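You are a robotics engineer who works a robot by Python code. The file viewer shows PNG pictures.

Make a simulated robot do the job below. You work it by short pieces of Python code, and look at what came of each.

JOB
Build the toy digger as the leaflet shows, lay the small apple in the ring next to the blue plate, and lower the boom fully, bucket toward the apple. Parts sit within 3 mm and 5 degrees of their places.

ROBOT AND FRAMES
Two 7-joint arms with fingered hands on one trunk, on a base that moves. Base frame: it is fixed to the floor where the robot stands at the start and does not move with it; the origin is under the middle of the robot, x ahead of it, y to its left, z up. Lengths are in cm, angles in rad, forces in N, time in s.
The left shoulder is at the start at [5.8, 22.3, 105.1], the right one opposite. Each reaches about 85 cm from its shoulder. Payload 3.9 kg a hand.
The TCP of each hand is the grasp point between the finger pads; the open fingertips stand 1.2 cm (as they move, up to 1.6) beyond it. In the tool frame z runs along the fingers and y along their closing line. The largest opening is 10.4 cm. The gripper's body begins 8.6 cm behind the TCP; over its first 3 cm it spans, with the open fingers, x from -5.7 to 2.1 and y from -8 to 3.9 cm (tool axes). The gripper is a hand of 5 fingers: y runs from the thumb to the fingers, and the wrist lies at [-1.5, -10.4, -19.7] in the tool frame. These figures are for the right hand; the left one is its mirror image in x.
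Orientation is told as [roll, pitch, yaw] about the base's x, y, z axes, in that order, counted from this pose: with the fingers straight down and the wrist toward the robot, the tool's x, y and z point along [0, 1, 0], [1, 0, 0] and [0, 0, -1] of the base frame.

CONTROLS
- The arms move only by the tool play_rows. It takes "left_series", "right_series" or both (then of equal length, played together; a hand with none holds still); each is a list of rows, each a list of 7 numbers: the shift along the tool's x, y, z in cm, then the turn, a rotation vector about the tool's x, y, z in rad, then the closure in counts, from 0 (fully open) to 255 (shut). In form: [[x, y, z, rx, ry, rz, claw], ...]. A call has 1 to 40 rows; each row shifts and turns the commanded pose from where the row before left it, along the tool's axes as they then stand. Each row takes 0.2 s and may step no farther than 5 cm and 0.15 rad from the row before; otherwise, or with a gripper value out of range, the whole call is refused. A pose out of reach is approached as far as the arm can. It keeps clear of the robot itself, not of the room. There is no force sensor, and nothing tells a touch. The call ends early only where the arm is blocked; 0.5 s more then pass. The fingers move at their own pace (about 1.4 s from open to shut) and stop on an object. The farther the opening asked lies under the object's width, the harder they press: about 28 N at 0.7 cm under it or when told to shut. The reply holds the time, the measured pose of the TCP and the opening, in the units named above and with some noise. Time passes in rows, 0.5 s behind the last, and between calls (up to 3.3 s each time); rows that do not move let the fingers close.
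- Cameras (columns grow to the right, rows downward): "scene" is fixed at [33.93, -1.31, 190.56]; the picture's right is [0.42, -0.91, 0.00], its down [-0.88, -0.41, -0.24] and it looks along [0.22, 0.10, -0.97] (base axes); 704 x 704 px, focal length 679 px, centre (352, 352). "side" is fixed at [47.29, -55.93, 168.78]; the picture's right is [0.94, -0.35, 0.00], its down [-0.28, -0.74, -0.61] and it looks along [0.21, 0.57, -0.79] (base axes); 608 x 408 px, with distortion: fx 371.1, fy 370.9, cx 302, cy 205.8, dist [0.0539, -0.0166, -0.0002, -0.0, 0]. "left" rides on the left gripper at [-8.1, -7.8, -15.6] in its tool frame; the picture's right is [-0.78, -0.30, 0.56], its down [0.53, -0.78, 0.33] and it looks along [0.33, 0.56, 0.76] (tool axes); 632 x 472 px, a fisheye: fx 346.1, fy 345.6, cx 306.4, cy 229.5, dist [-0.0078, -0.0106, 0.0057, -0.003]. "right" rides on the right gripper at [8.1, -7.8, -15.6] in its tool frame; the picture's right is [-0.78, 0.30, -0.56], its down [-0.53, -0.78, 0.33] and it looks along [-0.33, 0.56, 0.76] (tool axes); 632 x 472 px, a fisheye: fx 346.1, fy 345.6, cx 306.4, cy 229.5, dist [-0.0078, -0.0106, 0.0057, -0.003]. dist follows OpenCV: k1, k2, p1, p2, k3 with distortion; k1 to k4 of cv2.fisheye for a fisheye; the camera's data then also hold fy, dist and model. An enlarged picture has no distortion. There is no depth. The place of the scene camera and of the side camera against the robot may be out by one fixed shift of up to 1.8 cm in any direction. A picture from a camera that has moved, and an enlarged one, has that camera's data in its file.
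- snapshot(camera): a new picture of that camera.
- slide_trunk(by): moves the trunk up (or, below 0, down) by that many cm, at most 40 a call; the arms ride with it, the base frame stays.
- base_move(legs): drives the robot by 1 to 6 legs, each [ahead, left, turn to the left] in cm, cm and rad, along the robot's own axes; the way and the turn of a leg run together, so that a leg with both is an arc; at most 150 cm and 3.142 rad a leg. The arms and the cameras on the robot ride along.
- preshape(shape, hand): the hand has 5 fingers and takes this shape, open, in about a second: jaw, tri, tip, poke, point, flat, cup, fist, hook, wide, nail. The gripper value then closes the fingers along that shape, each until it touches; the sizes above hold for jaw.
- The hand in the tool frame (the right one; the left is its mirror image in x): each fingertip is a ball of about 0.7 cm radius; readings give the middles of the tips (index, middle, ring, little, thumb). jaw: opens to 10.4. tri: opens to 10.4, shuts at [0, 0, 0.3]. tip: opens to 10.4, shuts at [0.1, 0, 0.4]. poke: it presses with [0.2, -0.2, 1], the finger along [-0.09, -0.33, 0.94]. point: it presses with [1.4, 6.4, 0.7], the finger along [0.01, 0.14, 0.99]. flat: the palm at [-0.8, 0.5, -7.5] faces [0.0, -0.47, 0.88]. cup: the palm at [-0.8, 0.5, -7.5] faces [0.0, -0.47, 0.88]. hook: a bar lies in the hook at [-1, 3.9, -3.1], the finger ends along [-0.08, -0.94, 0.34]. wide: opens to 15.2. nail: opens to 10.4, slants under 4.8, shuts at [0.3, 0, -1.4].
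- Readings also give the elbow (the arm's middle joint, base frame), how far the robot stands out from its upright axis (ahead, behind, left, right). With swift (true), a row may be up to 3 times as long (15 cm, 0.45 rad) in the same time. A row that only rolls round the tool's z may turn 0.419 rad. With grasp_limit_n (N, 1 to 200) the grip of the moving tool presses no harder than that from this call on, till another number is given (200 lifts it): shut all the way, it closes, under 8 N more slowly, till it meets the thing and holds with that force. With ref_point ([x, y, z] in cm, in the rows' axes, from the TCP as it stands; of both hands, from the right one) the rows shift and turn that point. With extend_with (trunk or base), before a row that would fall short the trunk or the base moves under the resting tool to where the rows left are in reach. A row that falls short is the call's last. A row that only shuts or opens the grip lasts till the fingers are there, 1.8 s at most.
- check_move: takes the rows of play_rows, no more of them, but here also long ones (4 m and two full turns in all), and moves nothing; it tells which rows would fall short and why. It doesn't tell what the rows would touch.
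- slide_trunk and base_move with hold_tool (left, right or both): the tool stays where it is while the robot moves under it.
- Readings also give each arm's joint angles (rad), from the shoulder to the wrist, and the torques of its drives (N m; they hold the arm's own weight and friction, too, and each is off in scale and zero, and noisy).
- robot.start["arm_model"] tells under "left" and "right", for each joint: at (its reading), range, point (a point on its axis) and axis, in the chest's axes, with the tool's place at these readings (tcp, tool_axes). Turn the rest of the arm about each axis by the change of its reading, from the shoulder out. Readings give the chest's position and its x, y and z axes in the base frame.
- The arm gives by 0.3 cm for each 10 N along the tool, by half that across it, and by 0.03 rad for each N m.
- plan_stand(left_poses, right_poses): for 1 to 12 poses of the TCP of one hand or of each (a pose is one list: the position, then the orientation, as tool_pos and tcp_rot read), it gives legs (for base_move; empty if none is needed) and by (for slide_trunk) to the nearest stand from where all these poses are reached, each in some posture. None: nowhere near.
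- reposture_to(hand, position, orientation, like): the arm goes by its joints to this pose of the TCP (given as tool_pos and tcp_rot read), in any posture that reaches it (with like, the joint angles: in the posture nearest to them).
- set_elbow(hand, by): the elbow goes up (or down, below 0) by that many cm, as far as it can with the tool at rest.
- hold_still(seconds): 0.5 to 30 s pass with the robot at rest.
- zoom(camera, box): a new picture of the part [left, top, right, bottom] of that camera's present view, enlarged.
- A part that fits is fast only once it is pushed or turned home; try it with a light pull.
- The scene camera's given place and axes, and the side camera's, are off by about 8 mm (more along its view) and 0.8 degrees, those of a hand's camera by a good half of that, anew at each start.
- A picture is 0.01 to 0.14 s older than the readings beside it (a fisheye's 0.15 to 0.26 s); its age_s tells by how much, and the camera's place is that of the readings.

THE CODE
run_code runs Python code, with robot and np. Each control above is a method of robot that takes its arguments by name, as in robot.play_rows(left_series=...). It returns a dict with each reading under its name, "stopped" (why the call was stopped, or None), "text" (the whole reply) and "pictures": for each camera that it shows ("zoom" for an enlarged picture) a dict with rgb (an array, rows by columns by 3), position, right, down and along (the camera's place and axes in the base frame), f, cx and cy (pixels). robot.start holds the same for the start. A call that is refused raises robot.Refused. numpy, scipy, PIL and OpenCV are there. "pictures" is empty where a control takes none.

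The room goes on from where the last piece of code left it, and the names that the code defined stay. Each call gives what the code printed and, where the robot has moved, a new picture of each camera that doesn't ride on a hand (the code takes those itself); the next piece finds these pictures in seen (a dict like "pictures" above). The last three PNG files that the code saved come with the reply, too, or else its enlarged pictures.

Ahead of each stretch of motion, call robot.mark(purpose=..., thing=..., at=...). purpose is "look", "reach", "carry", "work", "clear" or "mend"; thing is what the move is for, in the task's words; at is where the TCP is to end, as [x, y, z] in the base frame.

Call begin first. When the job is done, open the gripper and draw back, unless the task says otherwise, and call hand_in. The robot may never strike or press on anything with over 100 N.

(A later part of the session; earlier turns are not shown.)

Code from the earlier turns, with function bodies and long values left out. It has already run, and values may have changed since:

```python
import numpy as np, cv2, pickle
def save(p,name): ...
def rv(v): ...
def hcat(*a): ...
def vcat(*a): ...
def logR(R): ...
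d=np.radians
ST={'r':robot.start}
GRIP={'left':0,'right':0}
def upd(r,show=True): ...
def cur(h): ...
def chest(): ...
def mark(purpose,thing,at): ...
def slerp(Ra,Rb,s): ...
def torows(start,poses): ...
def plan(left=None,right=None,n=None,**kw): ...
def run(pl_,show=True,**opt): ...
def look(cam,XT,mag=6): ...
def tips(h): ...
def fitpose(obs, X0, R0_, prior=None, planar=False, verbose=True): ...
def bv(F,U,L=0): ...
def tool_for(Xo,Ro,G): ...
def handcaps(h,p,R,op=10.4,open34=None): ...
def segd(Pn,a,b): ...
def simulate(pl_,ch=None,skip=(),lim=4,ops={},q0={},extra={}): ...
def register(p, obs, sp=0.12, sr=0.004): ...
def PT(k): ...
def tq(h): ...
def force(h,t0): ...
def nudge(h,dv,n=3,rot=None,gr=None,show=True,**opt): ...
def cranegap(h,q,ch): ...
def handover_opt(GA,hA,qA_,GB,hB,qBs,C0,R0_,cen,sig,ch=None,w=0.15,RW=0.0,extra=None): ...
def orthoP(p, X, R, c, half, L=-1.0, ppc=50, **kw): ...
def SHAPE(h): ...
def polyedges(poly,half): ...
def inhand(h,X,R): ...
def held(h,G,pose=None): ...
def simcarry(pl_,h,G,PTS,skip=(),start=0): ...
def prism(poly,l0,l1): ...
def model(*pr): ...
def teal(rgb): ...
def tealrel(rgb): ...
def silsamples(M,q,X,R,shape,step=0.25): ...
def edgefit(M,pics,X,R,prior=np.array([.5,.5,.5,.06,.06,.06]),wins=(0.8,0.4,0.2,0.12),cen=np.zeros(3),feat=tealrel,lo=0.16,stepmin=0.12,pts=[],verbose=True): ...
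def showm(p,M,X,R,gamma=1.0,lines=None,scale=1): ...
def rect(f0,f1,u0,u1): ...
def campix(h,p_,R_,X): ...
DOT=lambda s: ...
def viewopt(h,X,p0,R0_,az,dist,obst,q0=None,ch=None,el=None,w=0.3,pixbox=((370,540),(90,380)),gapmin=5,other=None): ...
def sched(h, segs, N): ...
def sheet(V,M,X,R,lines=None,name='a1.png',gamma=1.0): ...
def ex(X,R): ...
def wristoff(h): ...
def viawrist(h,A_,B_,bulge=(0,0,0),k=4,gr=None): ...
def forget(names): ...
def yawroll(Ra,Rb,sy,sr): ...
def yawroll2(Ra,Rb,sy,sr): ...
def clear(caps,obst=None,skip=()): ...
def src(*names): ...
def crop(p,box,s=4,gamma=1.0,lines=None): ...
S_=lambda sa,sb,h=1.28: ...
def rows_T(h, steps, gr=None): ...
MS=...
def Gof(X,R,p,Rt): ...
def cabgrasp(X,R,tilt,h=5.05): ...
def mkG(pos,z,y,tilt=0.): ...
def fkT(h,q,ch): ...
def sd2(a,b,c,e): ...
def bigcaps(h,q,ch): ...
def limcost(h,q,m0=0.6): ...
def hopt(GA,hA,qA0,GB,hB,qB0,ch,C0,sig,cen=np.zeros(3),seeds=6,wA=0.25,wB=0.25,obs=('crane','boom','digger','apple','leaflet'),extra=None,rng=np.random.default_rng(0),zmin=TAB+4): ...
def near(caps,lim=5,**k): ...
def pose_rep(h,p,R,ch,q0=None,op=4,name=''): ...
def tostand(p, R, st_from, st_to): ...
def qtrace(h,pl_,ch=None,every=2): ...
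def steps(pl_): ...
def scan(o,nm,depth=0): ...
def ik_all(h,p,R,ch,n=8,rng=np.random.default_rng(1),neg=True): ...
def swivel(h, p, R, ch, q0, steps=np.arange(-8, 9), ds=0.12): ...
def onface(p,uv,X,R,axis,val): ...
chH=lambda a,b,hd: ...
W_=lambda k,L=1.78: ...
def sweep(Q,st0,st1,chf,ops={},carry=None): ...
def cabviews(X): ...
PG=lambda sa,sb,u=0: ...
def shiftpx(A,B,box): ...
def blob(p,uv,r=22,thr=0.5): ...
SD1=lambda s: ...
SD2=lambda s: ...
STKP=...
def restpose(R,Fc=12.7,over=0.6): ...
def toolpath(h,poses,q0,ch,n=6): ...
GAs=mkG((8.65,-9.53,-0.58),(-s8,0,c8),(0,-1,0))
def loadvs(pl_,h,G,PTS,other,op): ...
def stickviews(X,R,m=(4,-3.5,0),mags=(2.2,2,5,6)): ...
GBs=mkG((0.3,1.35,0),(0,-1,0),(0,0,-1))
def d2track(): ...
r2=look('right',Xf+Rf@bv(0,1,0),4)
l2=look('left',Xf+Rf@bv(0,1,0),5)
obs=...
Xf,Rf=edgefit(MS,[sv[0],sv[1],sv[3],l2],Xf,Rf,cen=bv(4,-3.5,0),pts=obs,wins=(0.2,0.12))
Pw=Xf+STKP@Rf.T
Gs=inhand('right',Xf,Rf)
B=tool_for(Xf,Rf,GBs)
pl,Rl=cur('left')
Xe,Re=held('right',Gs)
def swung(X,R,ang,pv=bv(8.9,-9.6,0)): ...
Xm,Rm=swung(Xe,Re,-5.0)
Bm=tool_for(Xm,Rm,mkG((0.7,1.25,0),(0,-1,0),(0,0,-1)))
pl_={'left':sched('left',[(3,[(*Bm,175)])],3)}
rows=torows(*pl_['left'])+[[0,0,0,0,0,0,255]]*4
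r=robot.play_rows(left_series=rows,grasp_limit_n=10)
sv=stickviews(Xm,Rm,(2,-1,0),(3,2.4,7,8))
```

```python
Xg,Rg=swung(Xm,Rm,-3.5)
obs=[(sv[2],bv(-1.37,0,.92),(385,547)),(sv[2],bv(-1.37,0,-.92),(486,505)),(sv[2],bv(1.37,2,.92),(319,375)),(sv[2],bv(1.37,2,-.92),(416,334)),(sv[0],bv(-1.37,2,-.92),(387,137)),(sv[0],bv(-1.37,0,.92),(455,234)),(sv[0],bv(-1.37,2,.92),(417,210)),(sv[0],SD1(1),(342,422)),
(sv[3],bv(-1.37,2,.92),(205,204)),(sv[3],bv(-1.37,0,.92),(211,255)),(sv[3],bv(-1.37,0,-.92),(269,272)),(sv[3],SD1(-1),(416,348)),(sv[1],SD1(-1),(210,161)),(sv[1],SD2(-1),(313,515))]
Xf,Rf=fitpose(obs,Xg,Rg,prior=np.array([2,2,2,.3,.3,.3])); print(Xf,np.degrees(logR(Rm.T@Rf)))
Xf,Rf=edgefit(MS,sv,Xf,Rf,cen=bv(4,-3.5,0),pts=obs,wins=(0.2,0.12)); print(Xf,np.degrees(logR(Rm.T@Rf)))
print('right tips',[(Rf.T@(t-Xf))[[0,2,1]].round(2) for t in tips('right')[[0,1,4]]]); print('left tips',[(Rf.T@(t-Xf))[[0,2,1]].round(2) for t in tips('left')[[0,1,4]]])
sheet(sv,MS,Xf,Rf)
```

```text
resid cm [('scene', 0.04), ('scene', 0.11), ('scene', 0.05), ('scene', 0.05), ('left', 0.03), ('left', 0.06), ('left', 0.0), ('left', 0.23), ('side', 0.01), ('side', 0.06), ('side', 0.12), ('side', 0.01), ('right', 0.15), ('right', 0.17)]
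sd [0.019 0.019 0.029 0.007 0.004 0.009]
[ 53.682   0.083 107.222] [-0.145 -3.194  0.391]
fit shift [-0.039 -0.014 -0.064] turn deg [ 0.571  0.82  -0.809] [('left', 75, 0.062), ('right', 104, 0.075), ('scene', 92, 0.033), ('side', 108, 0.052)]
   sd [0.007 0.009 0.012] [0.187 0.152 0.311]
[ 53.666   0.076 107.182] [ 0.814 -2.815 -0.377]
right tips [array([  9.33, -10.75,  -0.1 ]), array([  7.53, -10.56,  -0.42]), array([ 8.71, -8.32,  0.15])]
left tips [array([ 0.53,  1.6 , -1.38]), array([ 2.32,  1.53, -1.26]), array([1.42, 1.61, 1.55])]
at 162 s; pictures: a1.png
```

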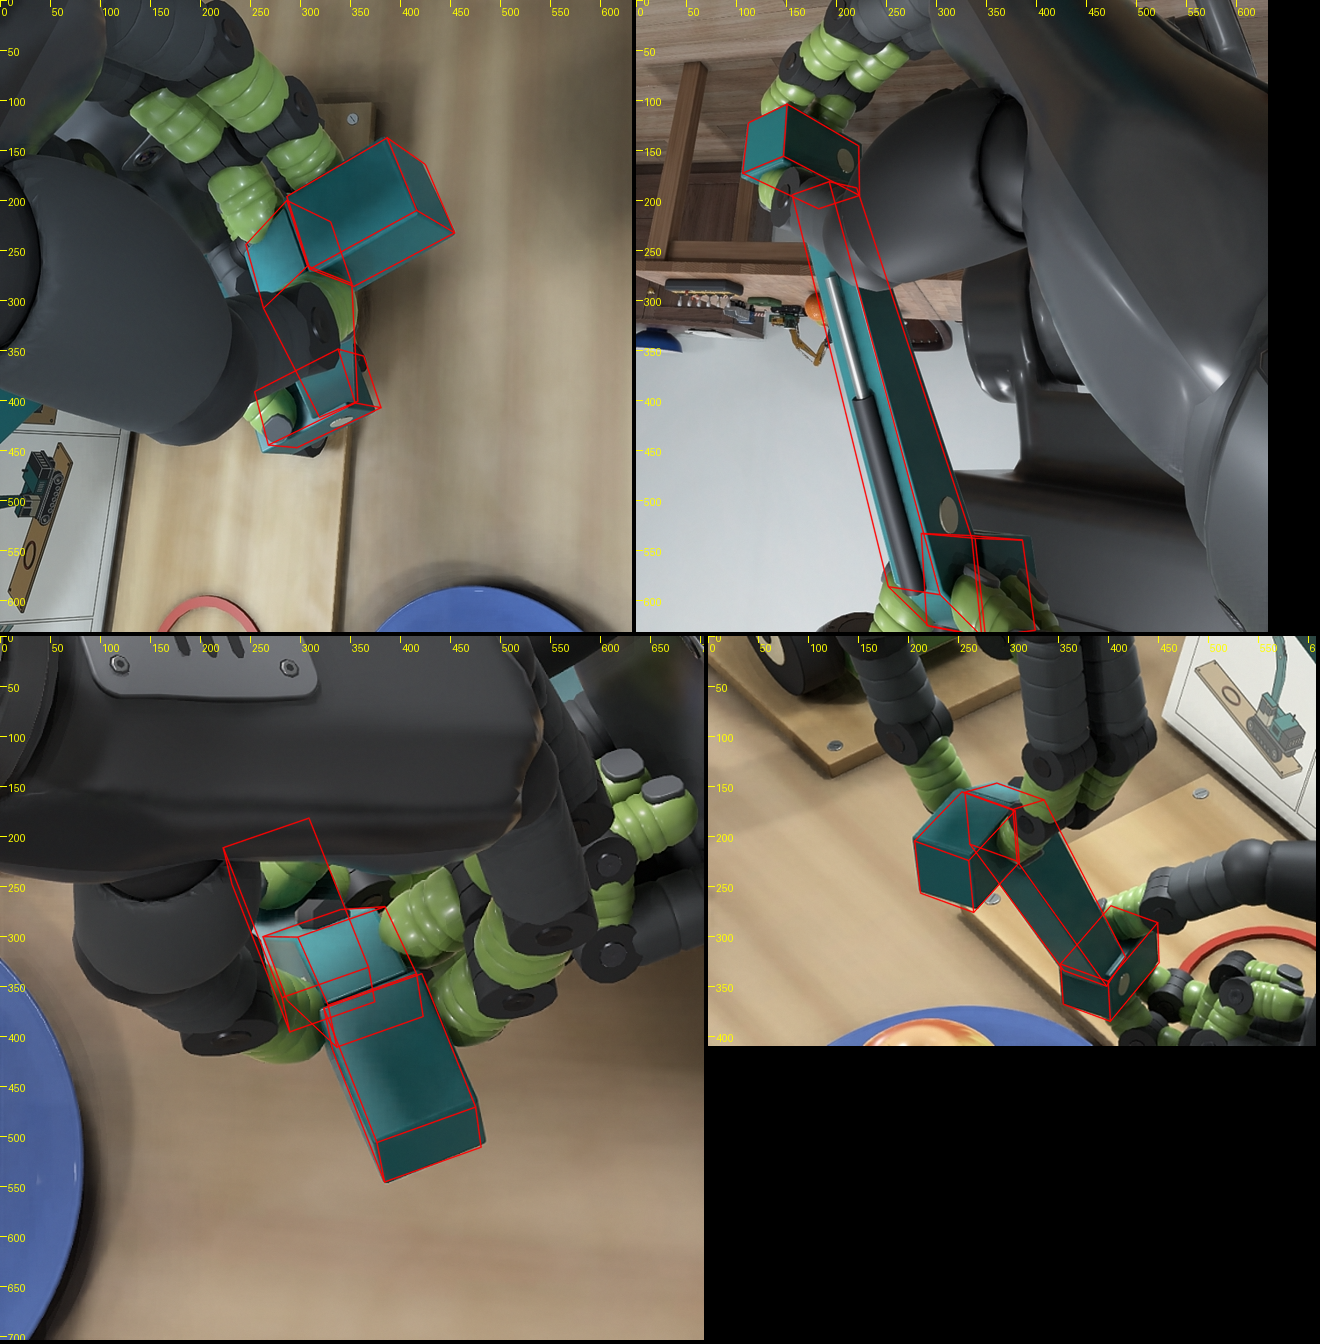

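```python
pl,Rl=cur('left'); Bn=tool_for(Xf,Rf,mkG((0.5,1.15,0),(0,-1,0),(0,0,-1))); Rn=slerp(Rl,Bn[1],0.5); print(Bn[0]-pl)
pl_={'left':sched('left',[(1,None),(2,[(pl,Rl,178)]),(2,[(Bn[0],Rn,178)])],5)}
rows=torows(*pl_['left']); rows[1][6]=178; rows+=[[0,0,0,0,0,0,255]]*4
mark('mend','stick',Bn[0])
r=robot.play_rows(left_series=rows,right_series=[[0,0,0,0,0,0,255]]*len(rows),grasp_limit_n=10); GRIP['left']=255; upd(r)
print(np.array(r['left_fingertips'])[[0,1,4]].tolist(),np.array(r['right_fingertips'])[[0,1,4]].tolist())
sv=stickviews(Xf,Rf,(2,-1,0),(3,2.4,7,8)); sheet(sv,MS,Xf,Rf)
```

```text
[-0.868 -0.436 -0.75 ]
t 165.8 base [20.246 -9.986  0.391] chest [ 17.385 -10.871 124.38 ]
  left [ 54.218   0.285 108.14 ] y [ 0.465 -0.879 -0.104] z [-0.129  0.049 -0.99 ] open 1.1 q [ 1.86  0.43 -1.77  1.86  1.94 -0.89 -0.11]
  right [60.801  4.648 97.43 ] y [-0.135 -0.187 -0.973] z [-0.619  0.783 -0.065] open 1.33 q [ 0.73  0.38 -0.61  1.43  1.57 -1.71  2.11]
[[-0.88, 1.16, 0.33], [0.89, 1.03, 0.29], [-0.04, -1.33, 0.24]] [[0.82, 1.24, 0.36], [-0.92, 1.17, 0.39], [-0.06, -1.39, 0.3]]
at 166 s; pictures: scene, side, a1.png
```

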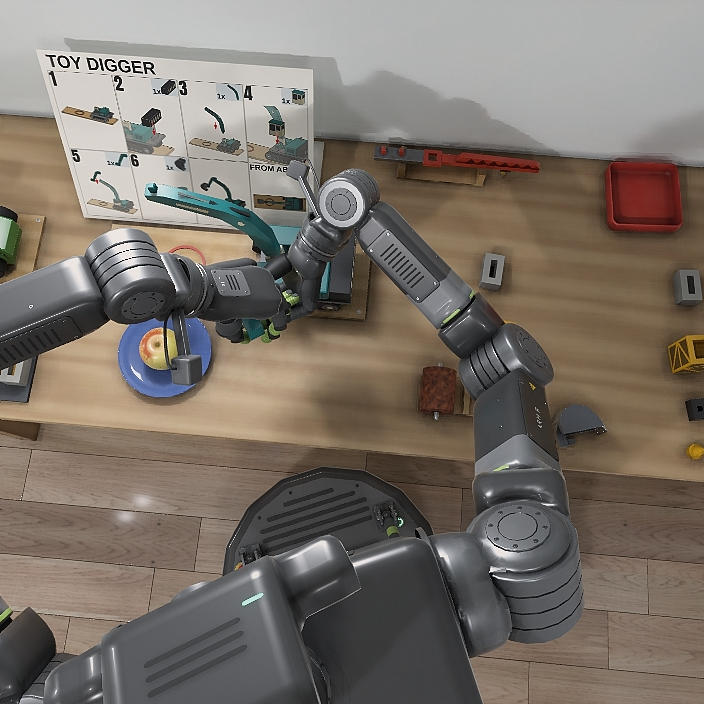

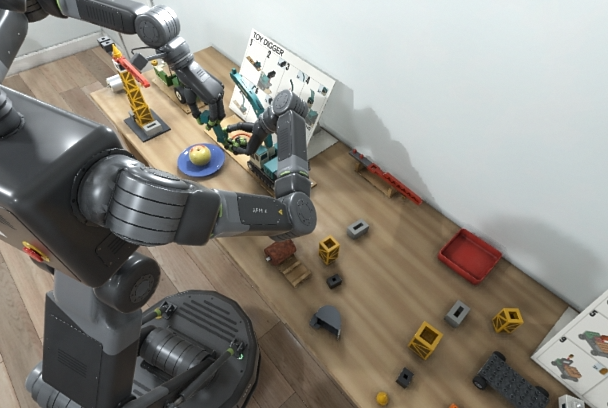

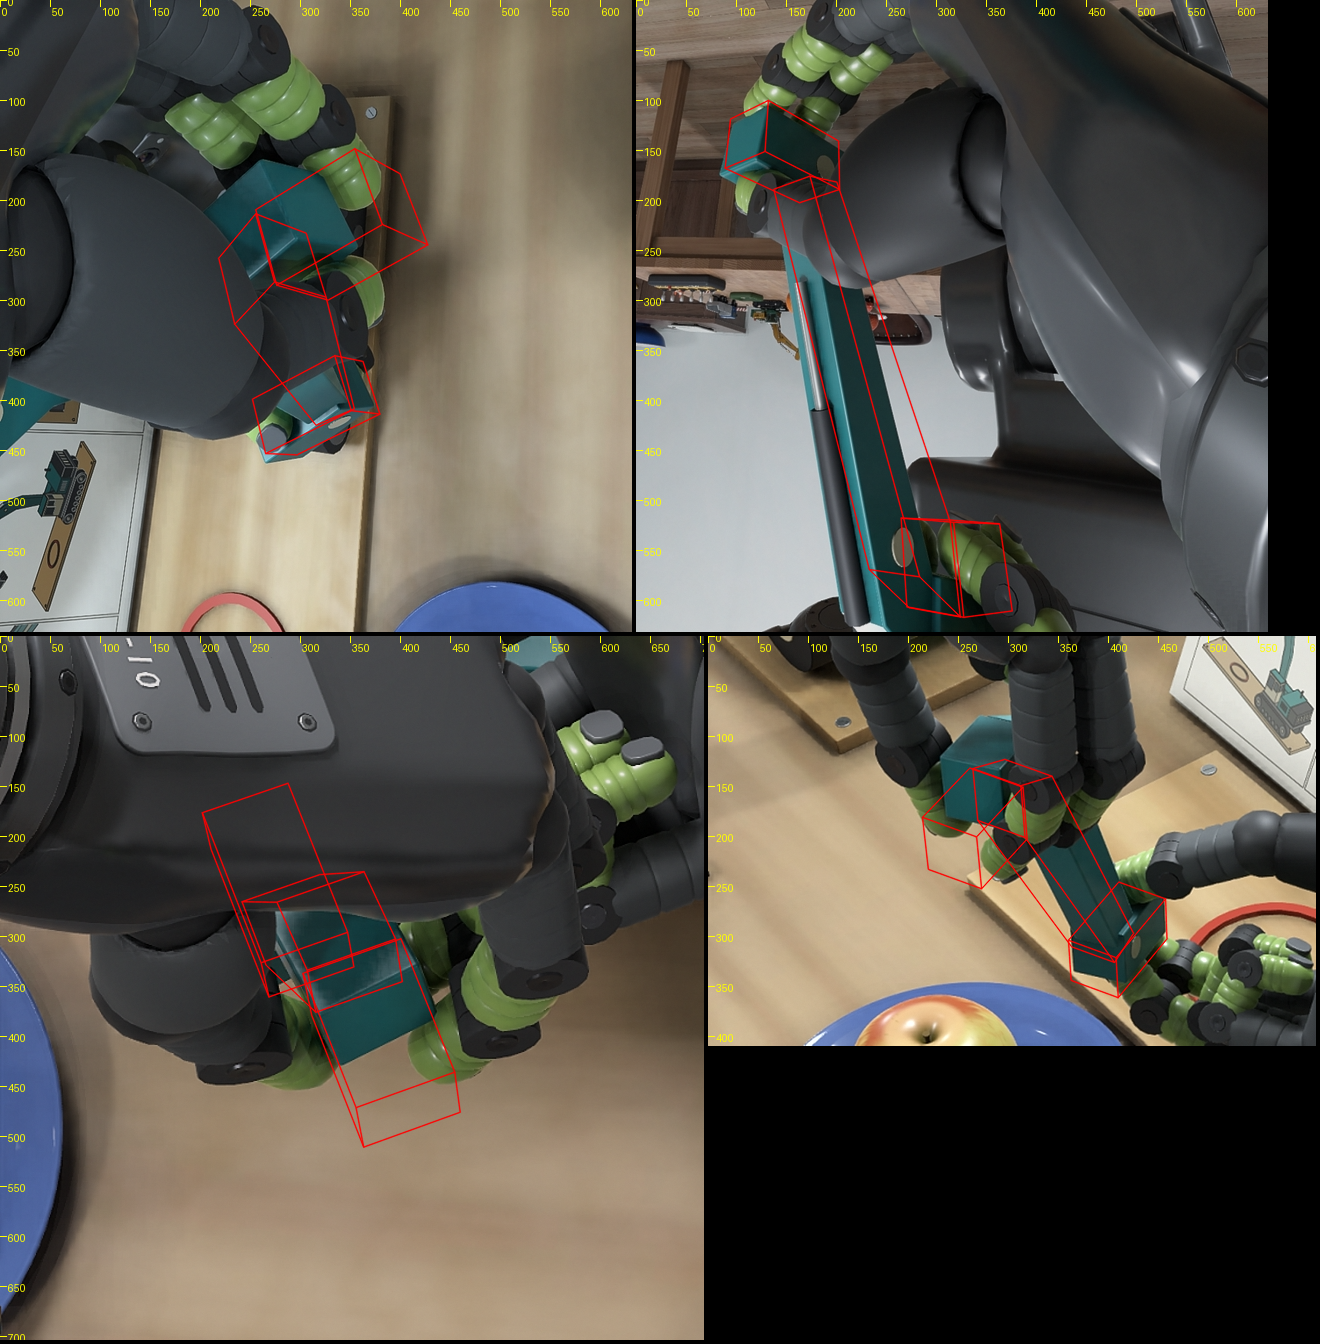

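```python
Xg,Rg=swung(Xf,Rf,9)
obs=[(sv[2],bv(-1.37,0,.92),(343,429)),(sv[2],bv(-1.37,0,-.92),(437,386)),(sv[0],bv(-1.37,2,-.92),(262,160)),(sv[0],bv(-1.37,0,.92),(356,247)),(sv[0],bv(-1.37,2,.92),(297,238)),(sv[0],SD1(1),(339,422)),
(sv[3],bv(-1.37,0,.92),(237,181)),(sv[3],SD1(-1),(427,311)),(sv[1],SD1(-1),(189,168)),(sv[1],SD2(-1),(267,547))]
Xn,Rn=fitpose(obs,Xg,Rg,prior=np.array([2,2,2,.3,.3,.3])); print(Xn,np.degrees(logR(Rf.T@Rn)))
Xn,Rn=edgefit(MS,sv,Xn,Rn,cen=bv(4,-3.5,0),pts=obs,wins=(0.25,0.12)); print(Xn,np.degrees(logR(Rf.T@Rn)))
print('right tips',[(Rn.T@(t-Xn))[[0,2,1]].round(2) for t in tips('right')[[0,1,4]]]); print('left tips',[(Rn.T@(t-Xn))[[0,2,1]].round(2) for t in tips('left')])
print('angle in right hand',np.degrees(logR(cur('right')[1].T@Rn@GAs[1].T)))
sheet(sv,MS,Xn,Rn)
```

```text
resid cm [('scene', 0.05), ('scene', 0.05), ('left', 0.04), ('left', 0.03), ('left', 0.03), ('left', 0.15), ('side', 0.03), ('side', 0.1), ('right', 0.08), ('right', 0.05)]
sd [0.024 0.021 0.031 0.007 0.006 0.014]
[ 54.776   0.476 108.365] [-3.349  6.118  4.287]
fit shift [-0.017 -0.054  0.022] turn deg [ 0.096  0.278 -0.849] [('left', 48, 0.042), ('right', 101, 0.044), ('scene', 29, 0.051), ('side', 97, 0.033)]
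   sd [0.011 0.007 0.014] [0.18  0.163 0.402]
[ 54.75    0.456 108.396] [-3.03   6.243  3.457]
right tips [array([  9.81, -10.91,   0.03]), array([  8.08, -10.74,  -0.09]), array([ 9.06, -8.25,  0.28])]
left tips [array([-1.4 , -0.81, -0.98]), array([ 0.37, -0.62, -0.95]), array([1.47, 6.05, 0.45]), array([2.51, 6.69, 0.28]), array([-0.44, -0.52,  1.45])]
angle in right hand [ 8.205 -2.428 -3.691]
at 166 s; pictures: a1.png
```

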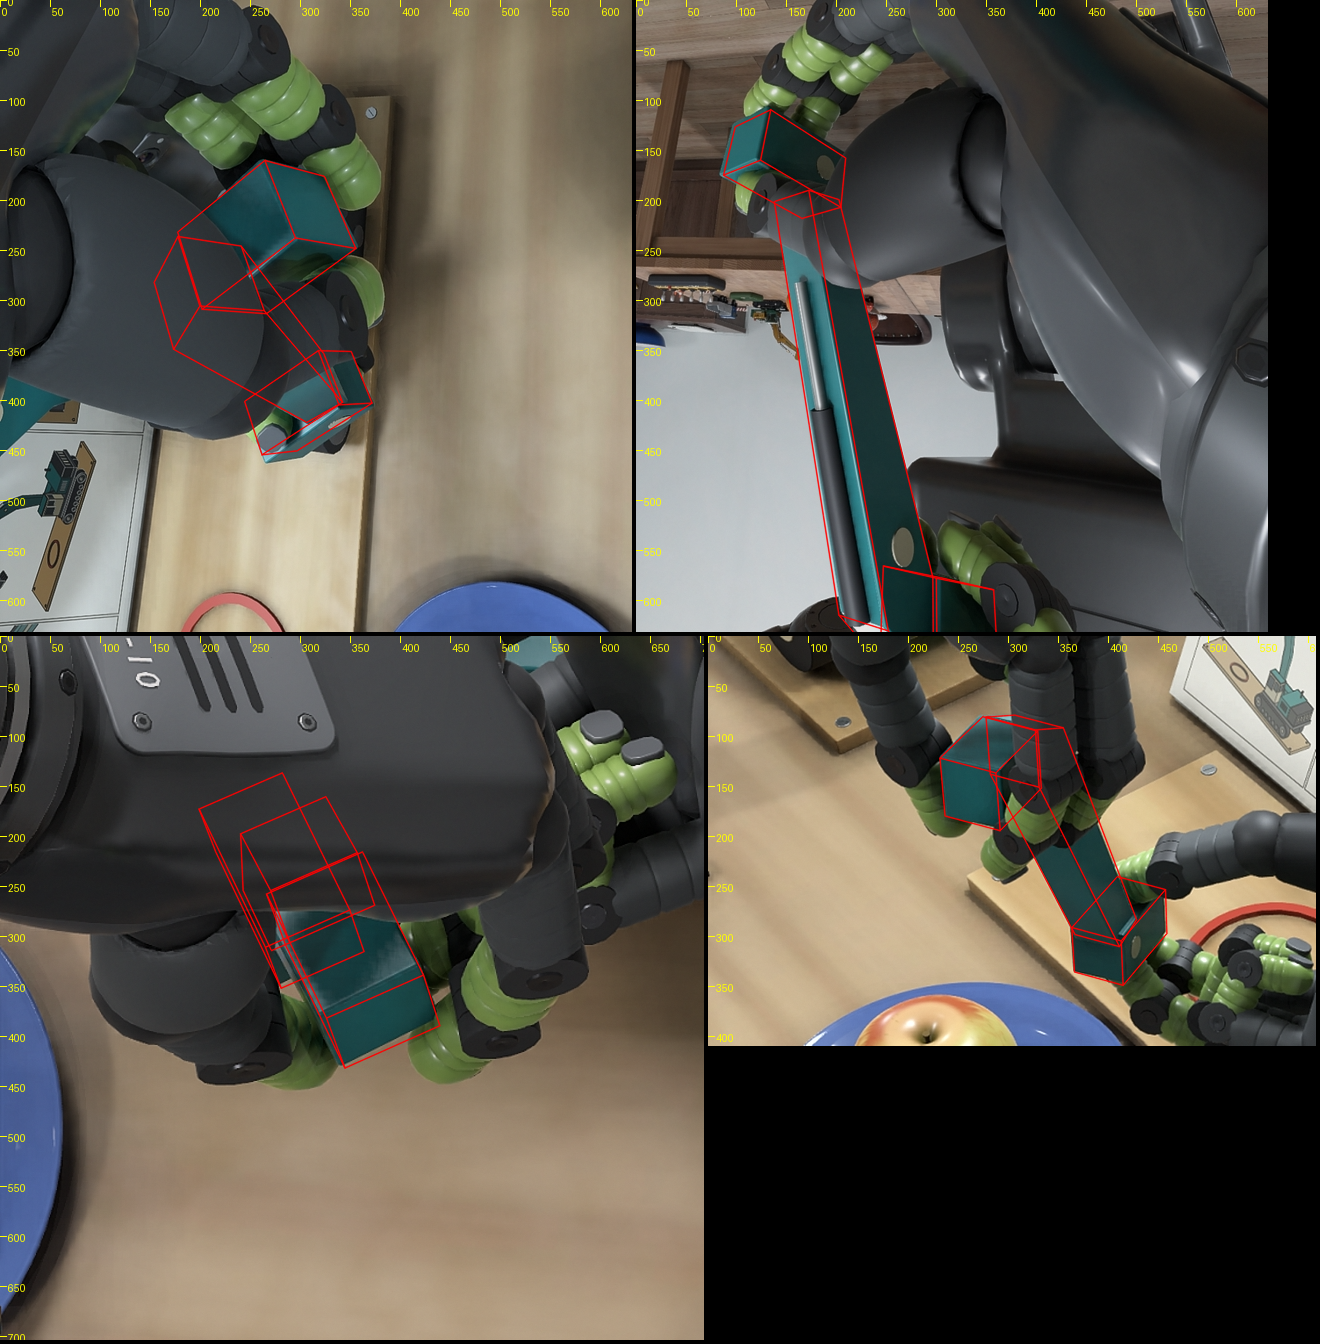

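```python
pl,Rl=cur('left'); Xw,Rw=swung(Xn,Rn,-1.0); Bn=tool_for(Xw,Rw,mkG((0.5,1.2,0),(0,-1,0),(0,0,-1))); Rk=slerp(Rl,Bn[1],0.6); print(Bn[0]-pl)
pl_={'left':sched('left',[(1,[(pl,Rl,170)]),(3,[(Bn[0],Rk,170)])],4)}
rows=torows(*pl_['left']); rows[0][6]=170
r=robot.play_rows(left_series=rows); GRIP['left']=170; upd(r)
print(np.array(r['left_fingertips'])[[0,1,4]].tolist(),np.array(r['right_fingertips'])[[0,1,4]].tolist())
sv=stickviews(Xn,Rn,(2,-1,0),(3,2.4,7,8)); sheet(sv,MS,Xn,Rn)
```

```text
[0.978 0.371 1.239]
t 167.9 base [20.246 -9.986  0.391] chest [ 17.389 -10.862 124.38 ]
  left [ 55.284   0.709 109.36 ] y [ 0.491 -0.868 -0.076] z [-0.142  0.006 -0.99 ] open 3.43 q [ 1.85  0.44 -1.74  1.82  1.98 -0.91 -0.13]
  right [60.808  4.666 97.4  ] y [-0.133 -0.187 -0.973] z [-0.619  0.782 -0.065] open 1.25 q [ 0.72  0.38 -0.61  1.43  1.57 -1.7   2.11]
[[-0.81, 2.29, 0.37], [0.79, 2.58, 0.37], [0.01, -2.52, 0.29]] [[0.89, 1.21, 0.47], [-0.91, 1.35, 0.25], [-0.12, -1.48, 0.35]]
at 168 s; pictures: scene, side, a1.png
```

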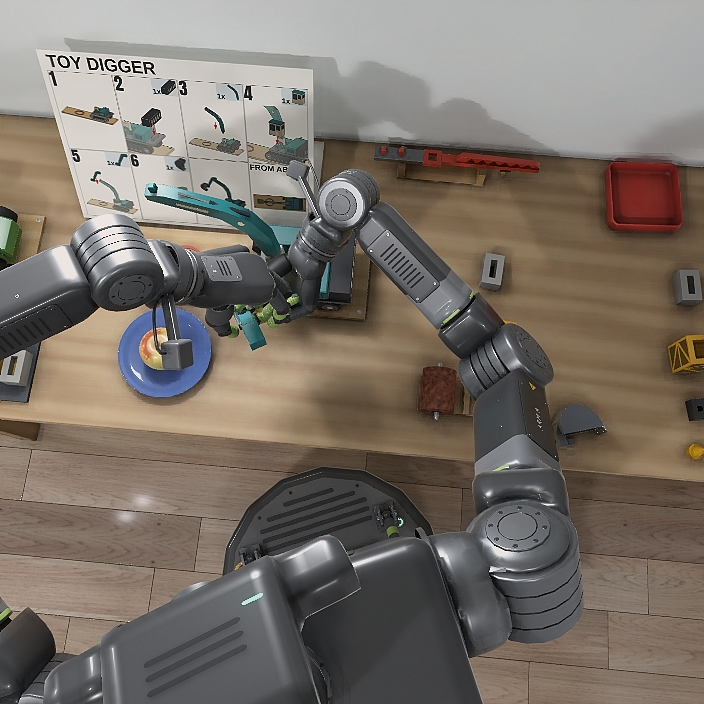

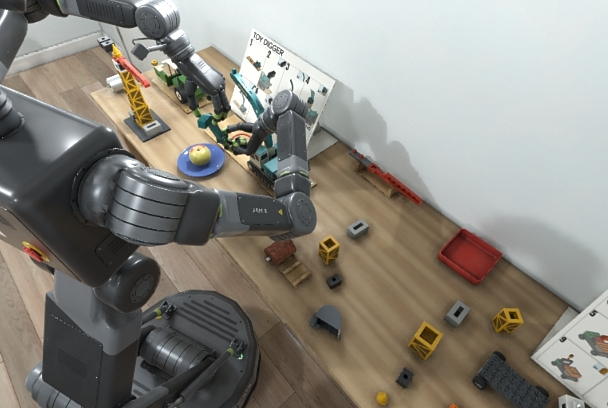

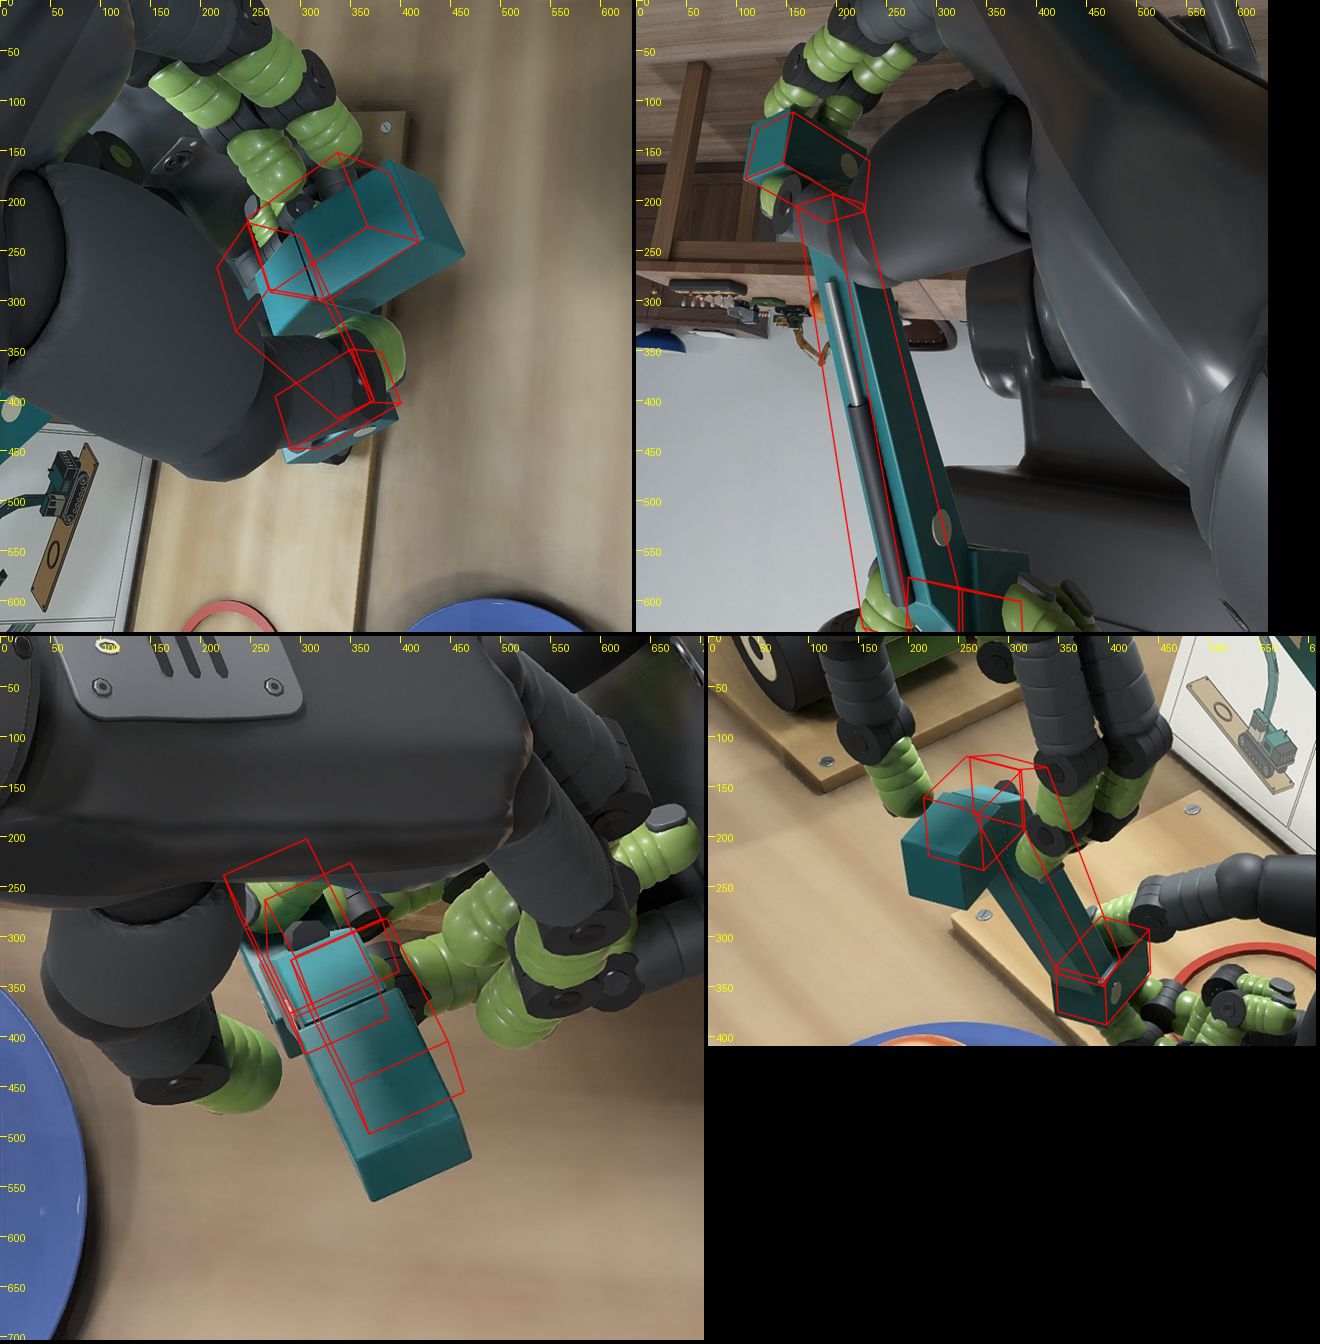

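```python
cen_=Xn+Rn@bv(2,-1,0); a0=sv[3]; ims=[a0['rgb']]
mark('look','stick',cur('left')[0])
for i in range(3):
    r=upd(robot.hold_still(seconds=0.5),False); a1=look('side',cen_,8); ims.append(a1['rgb'])
    try: s_=shiftpx(a0,a1,(185,205,290,280))
    except Exception as e: s_='?'
    print(r['time'],np.array(r['right_fingertips'])[[0,1,4]].round(2).tolist(),s_)
save(vcat(hcat(*ims[:2]),hcat(*ims[2:])),'a.png')
```

```text
168.4 [[0.9, 1.29, 0.35], [-0.91, 1.35, 0.25], [-0.12, -1.48, 0.35]] [ 0.32 -0.8   1.  ]
168.9 [[0.9, 1.29, 0.35], [-0.91, 1.35, 0.25], [-0.12, -1.48, 0.35]] [ 4.41 -8.29  0.98]
169.4 [[0.9, 1.29, 0.35], [-0.91, 1.35, 0.25], [-0.12, -1.48, 0.35]] [ 4.36 -8.3   0.98]
at 169 s; pictures: scene, side, a.png
```

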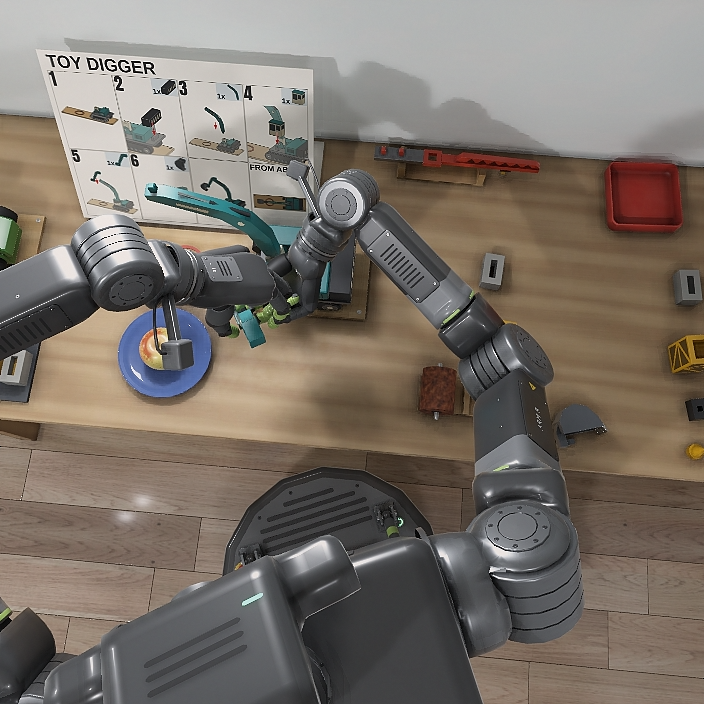

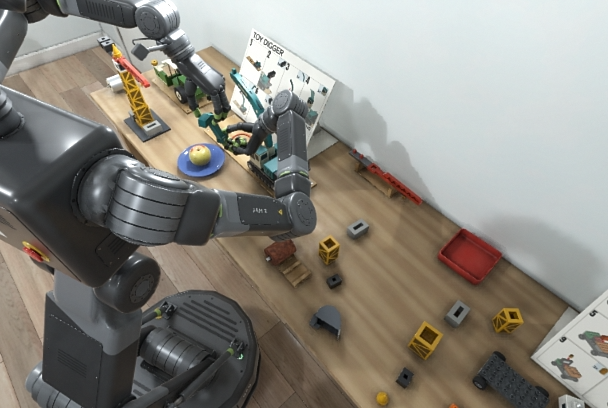

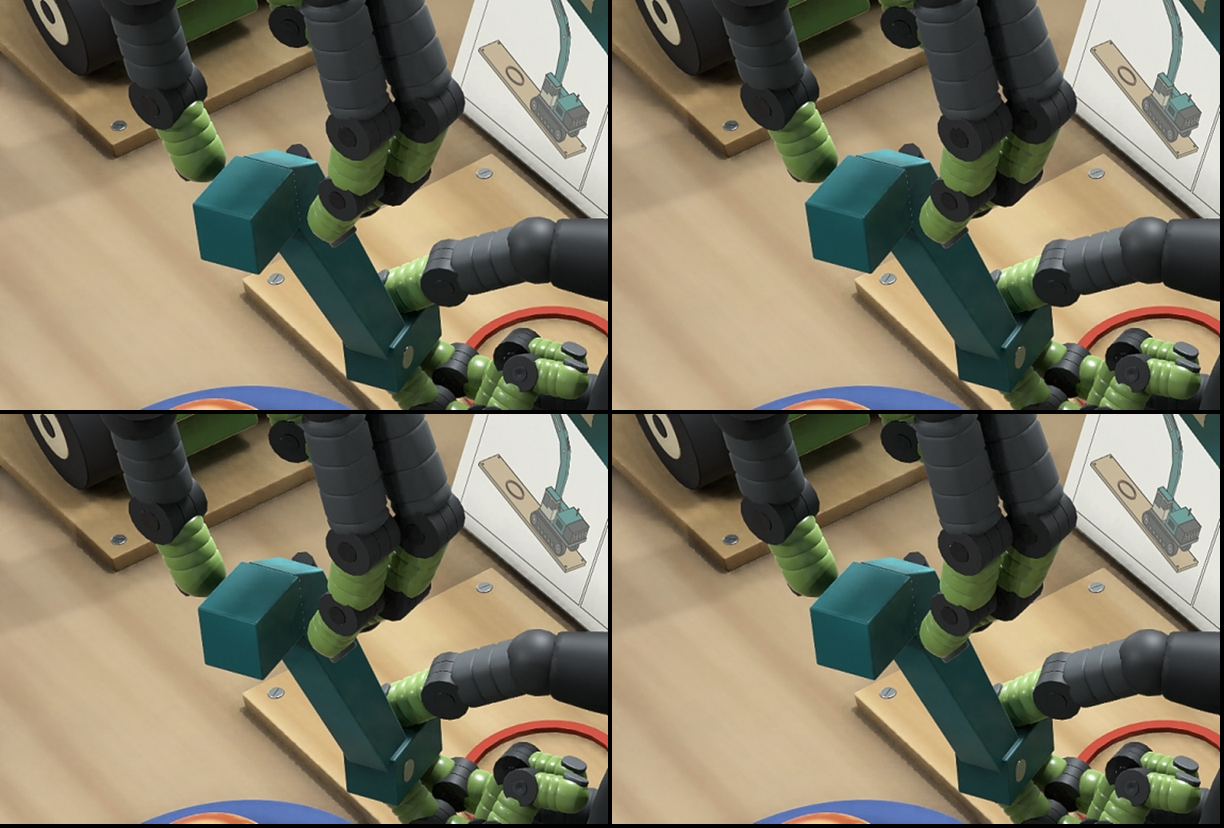

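```python
Xg,Rg=swung(Xn,Rn,-4.3); sv=stickviews(Xn,Rn,(2,-1,0),(3,2.4,7,8))
obs=[(sv[3],bv(-1.37,2,.92),(197.5,193)),(sv[3],bv(-1.37,0,.92),(203.5,249)),(sv[3],bv(-1.37,0,-.92),(262,265)),(sv[3],bv(-1.37,2,-.92),(257,208)),(sv[3],SD1(-1),(409,356))]
Xk,Rk=fitpose(obs,Xg,Rg,prior=np.array([.3,.3,.3,.05,.05,.05]))
Xk,Rk=edgefit(MS,sv,Xk,Rk,cen=bv(4,-3.5,0),pts=obs,wins=(0.5,0.25,0.12)); print(Xk,np.degrees(logR(Rn.T@Rk)))
print('left tips',[(Rk.T@(t-Xk))[[0,2,1]].round(2) for t in tips('left')]); sheet(sv,MS,Xk,Rk)
```

```text
resid cm [('side', 0.03), ('side', 0.09), ('side', 0.04), ('side', 0.09), ('side', 0.01)]
sd [0.097 0.221 0.19  0.011 0.007 0.019]
fit shift [ 0.067  0.211 -0.316] turn deg [ 1.401  1.495 -3.335] [('left', 43, 0.04), ('right', 106, 0.044), ('scene', 48, 0.055), ('side', 114, 0.027)]
   sd [0.008 0.01  0.014] [0.21  0.166 0.381]
[ 54.002   0.401 107.714] [ 2.04  -3.777 -3.735]
left tips [array([ 0.34,  1.45, -2.51]), array([ 1.95,  1.43, -2.74]), array([3.59, 7.19, 0.68]), array([4.82, 7.84, 0.86]), array([0.98, 1.45, 2.33])]
at 169 s; pictures: a1.png
```

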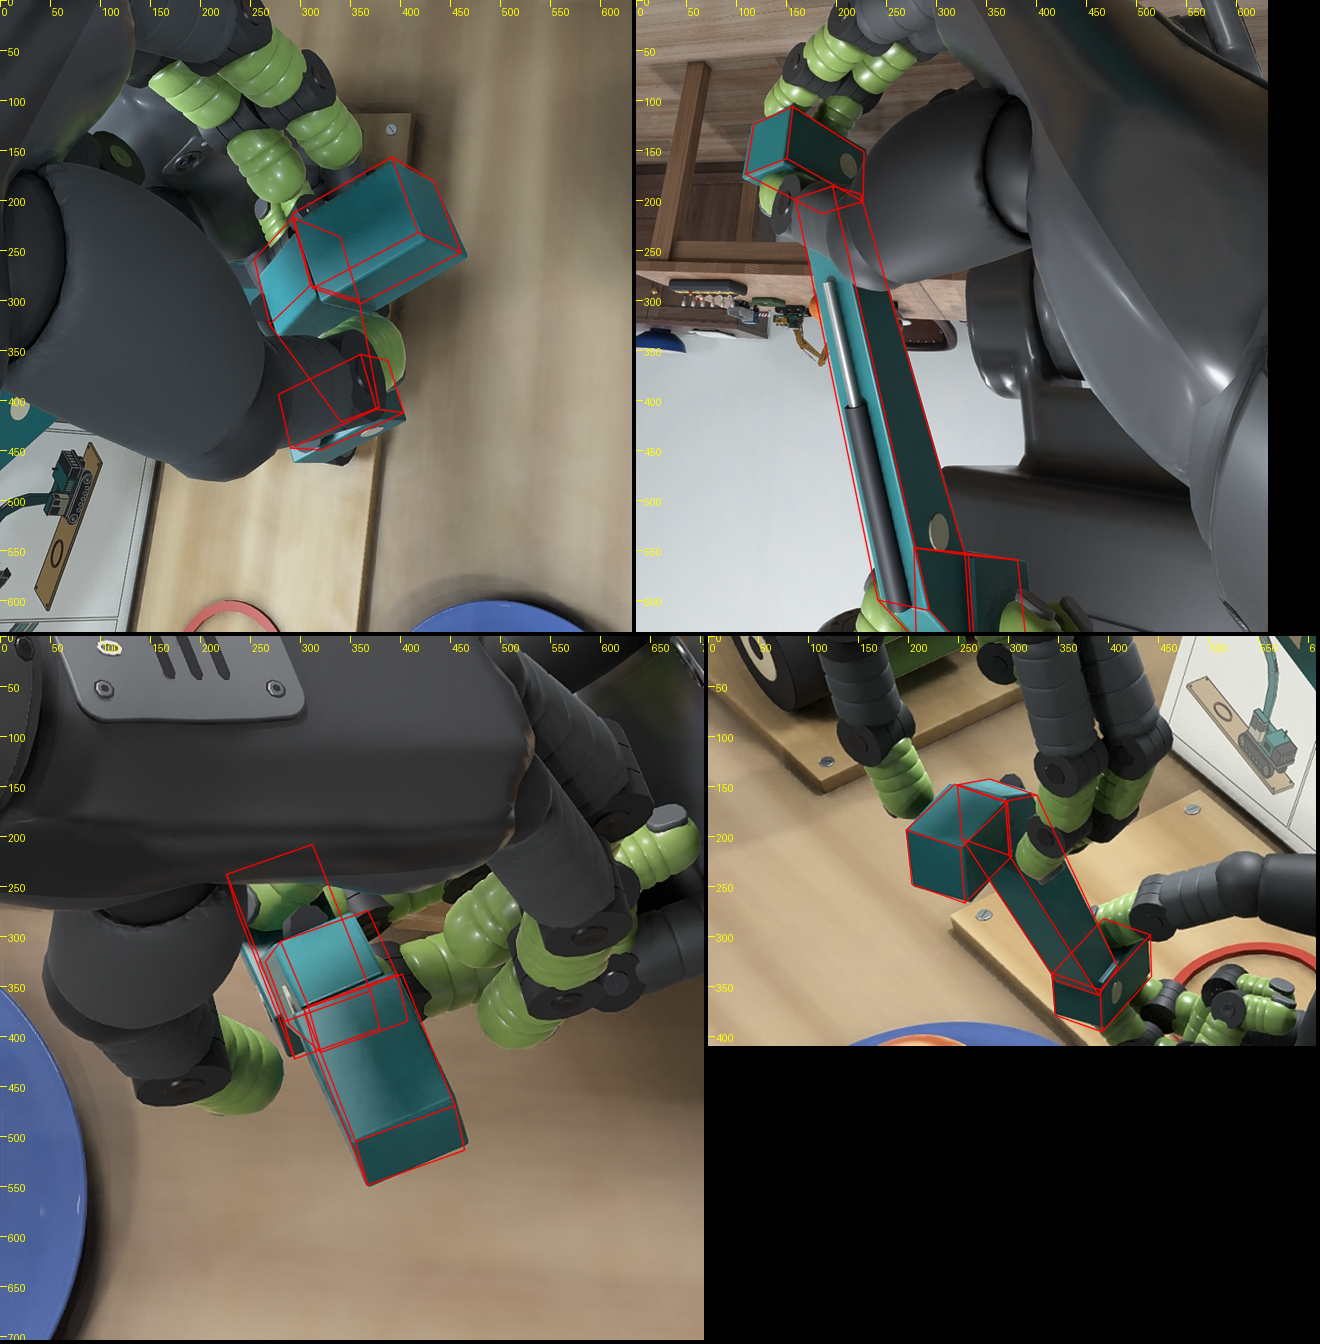

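```python
pl,Rl=cur('left'); dv=Rk@bv(-0.42,-0.35,0.25)
mark('reach','stick',pl+dv)
rows=rows_T('left',[(dv,[0,0,0],2)],gr=170)+[[0,0,0,0,0,0,255]]*3
r=robot.play_rows(left_series=rows); GRIP['left']=255; upd(r)
print(np.array(r['left_fingertips'])[[0,1,4]].tolist(),np.array(r['right_fingertips'])[[0,1,4]].tolist())
sv=stickviews(Xn,Rn,(2,-1,0),(3,2.4,7,8))
Xq,Rq=edgefit(MS,sv,Xk,Rk,cen=bv(4,-3.5,0),wins=(0.6,0.3,0.15)); print(Xq-Xk,np.degrees(logR(Rk.T@Rq)))
print('left tips',[(Rq.T@(t-Xq))[[0,2,1]].round(2) for t in tips('left')[[0,1,4]]]); sheet(sv,MS,Xq,Rq)
```

```text
t 171.8 base [20.246 -9.986  0.391] chest [ 17.389 -10.862 124.38 ]
  left [ 54.711   0.72  109.08 ] y [ 0.49  -0.869 -0.074] z [-0.141  0.005 -0.99 ] open 1.48 q [ 1.85  0.45 -1.74  1.84  1.97 -0.9  -0.11]
  right [60.798  4.67  97.41 ] y [-0.135 -0.187 -0.973] z [-0.619  0.782 -0.065] open 1.32 q [ 0.72  0.38 -0.61  1.43  1.57 -1.7   2.11]
[[-0.85, 1.24, 0.37], [0.85, 1.34, 0.38], [0.05, -1.8, 0.33]] [[0.9, 1.29, 0.35], [-0.91, 1.35, 0.25], [-0.12, -1.48, 0.35]]
fit shift [-0.078  0.161  0.018] turn deg [-0.399 -0.633 -0.085] [('left', 73, 0.057), ('right', 108, 0.046), ('scene', 56, 0.072), ('side', 111, 0.03)]
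   sd [0.01  0.009 0.017] [0.217 0.185 0.428]
[-0.123  0.193 -0.002] [-0.635 -0.386 -0.121]
left tips [array([-0.16,  1.11, -1.44]), array([ 1.55,  1.07, -1.47]), array([0.63, 1.12, 1.64])]
at 172 s; pictures: scene, side, a1.png
```

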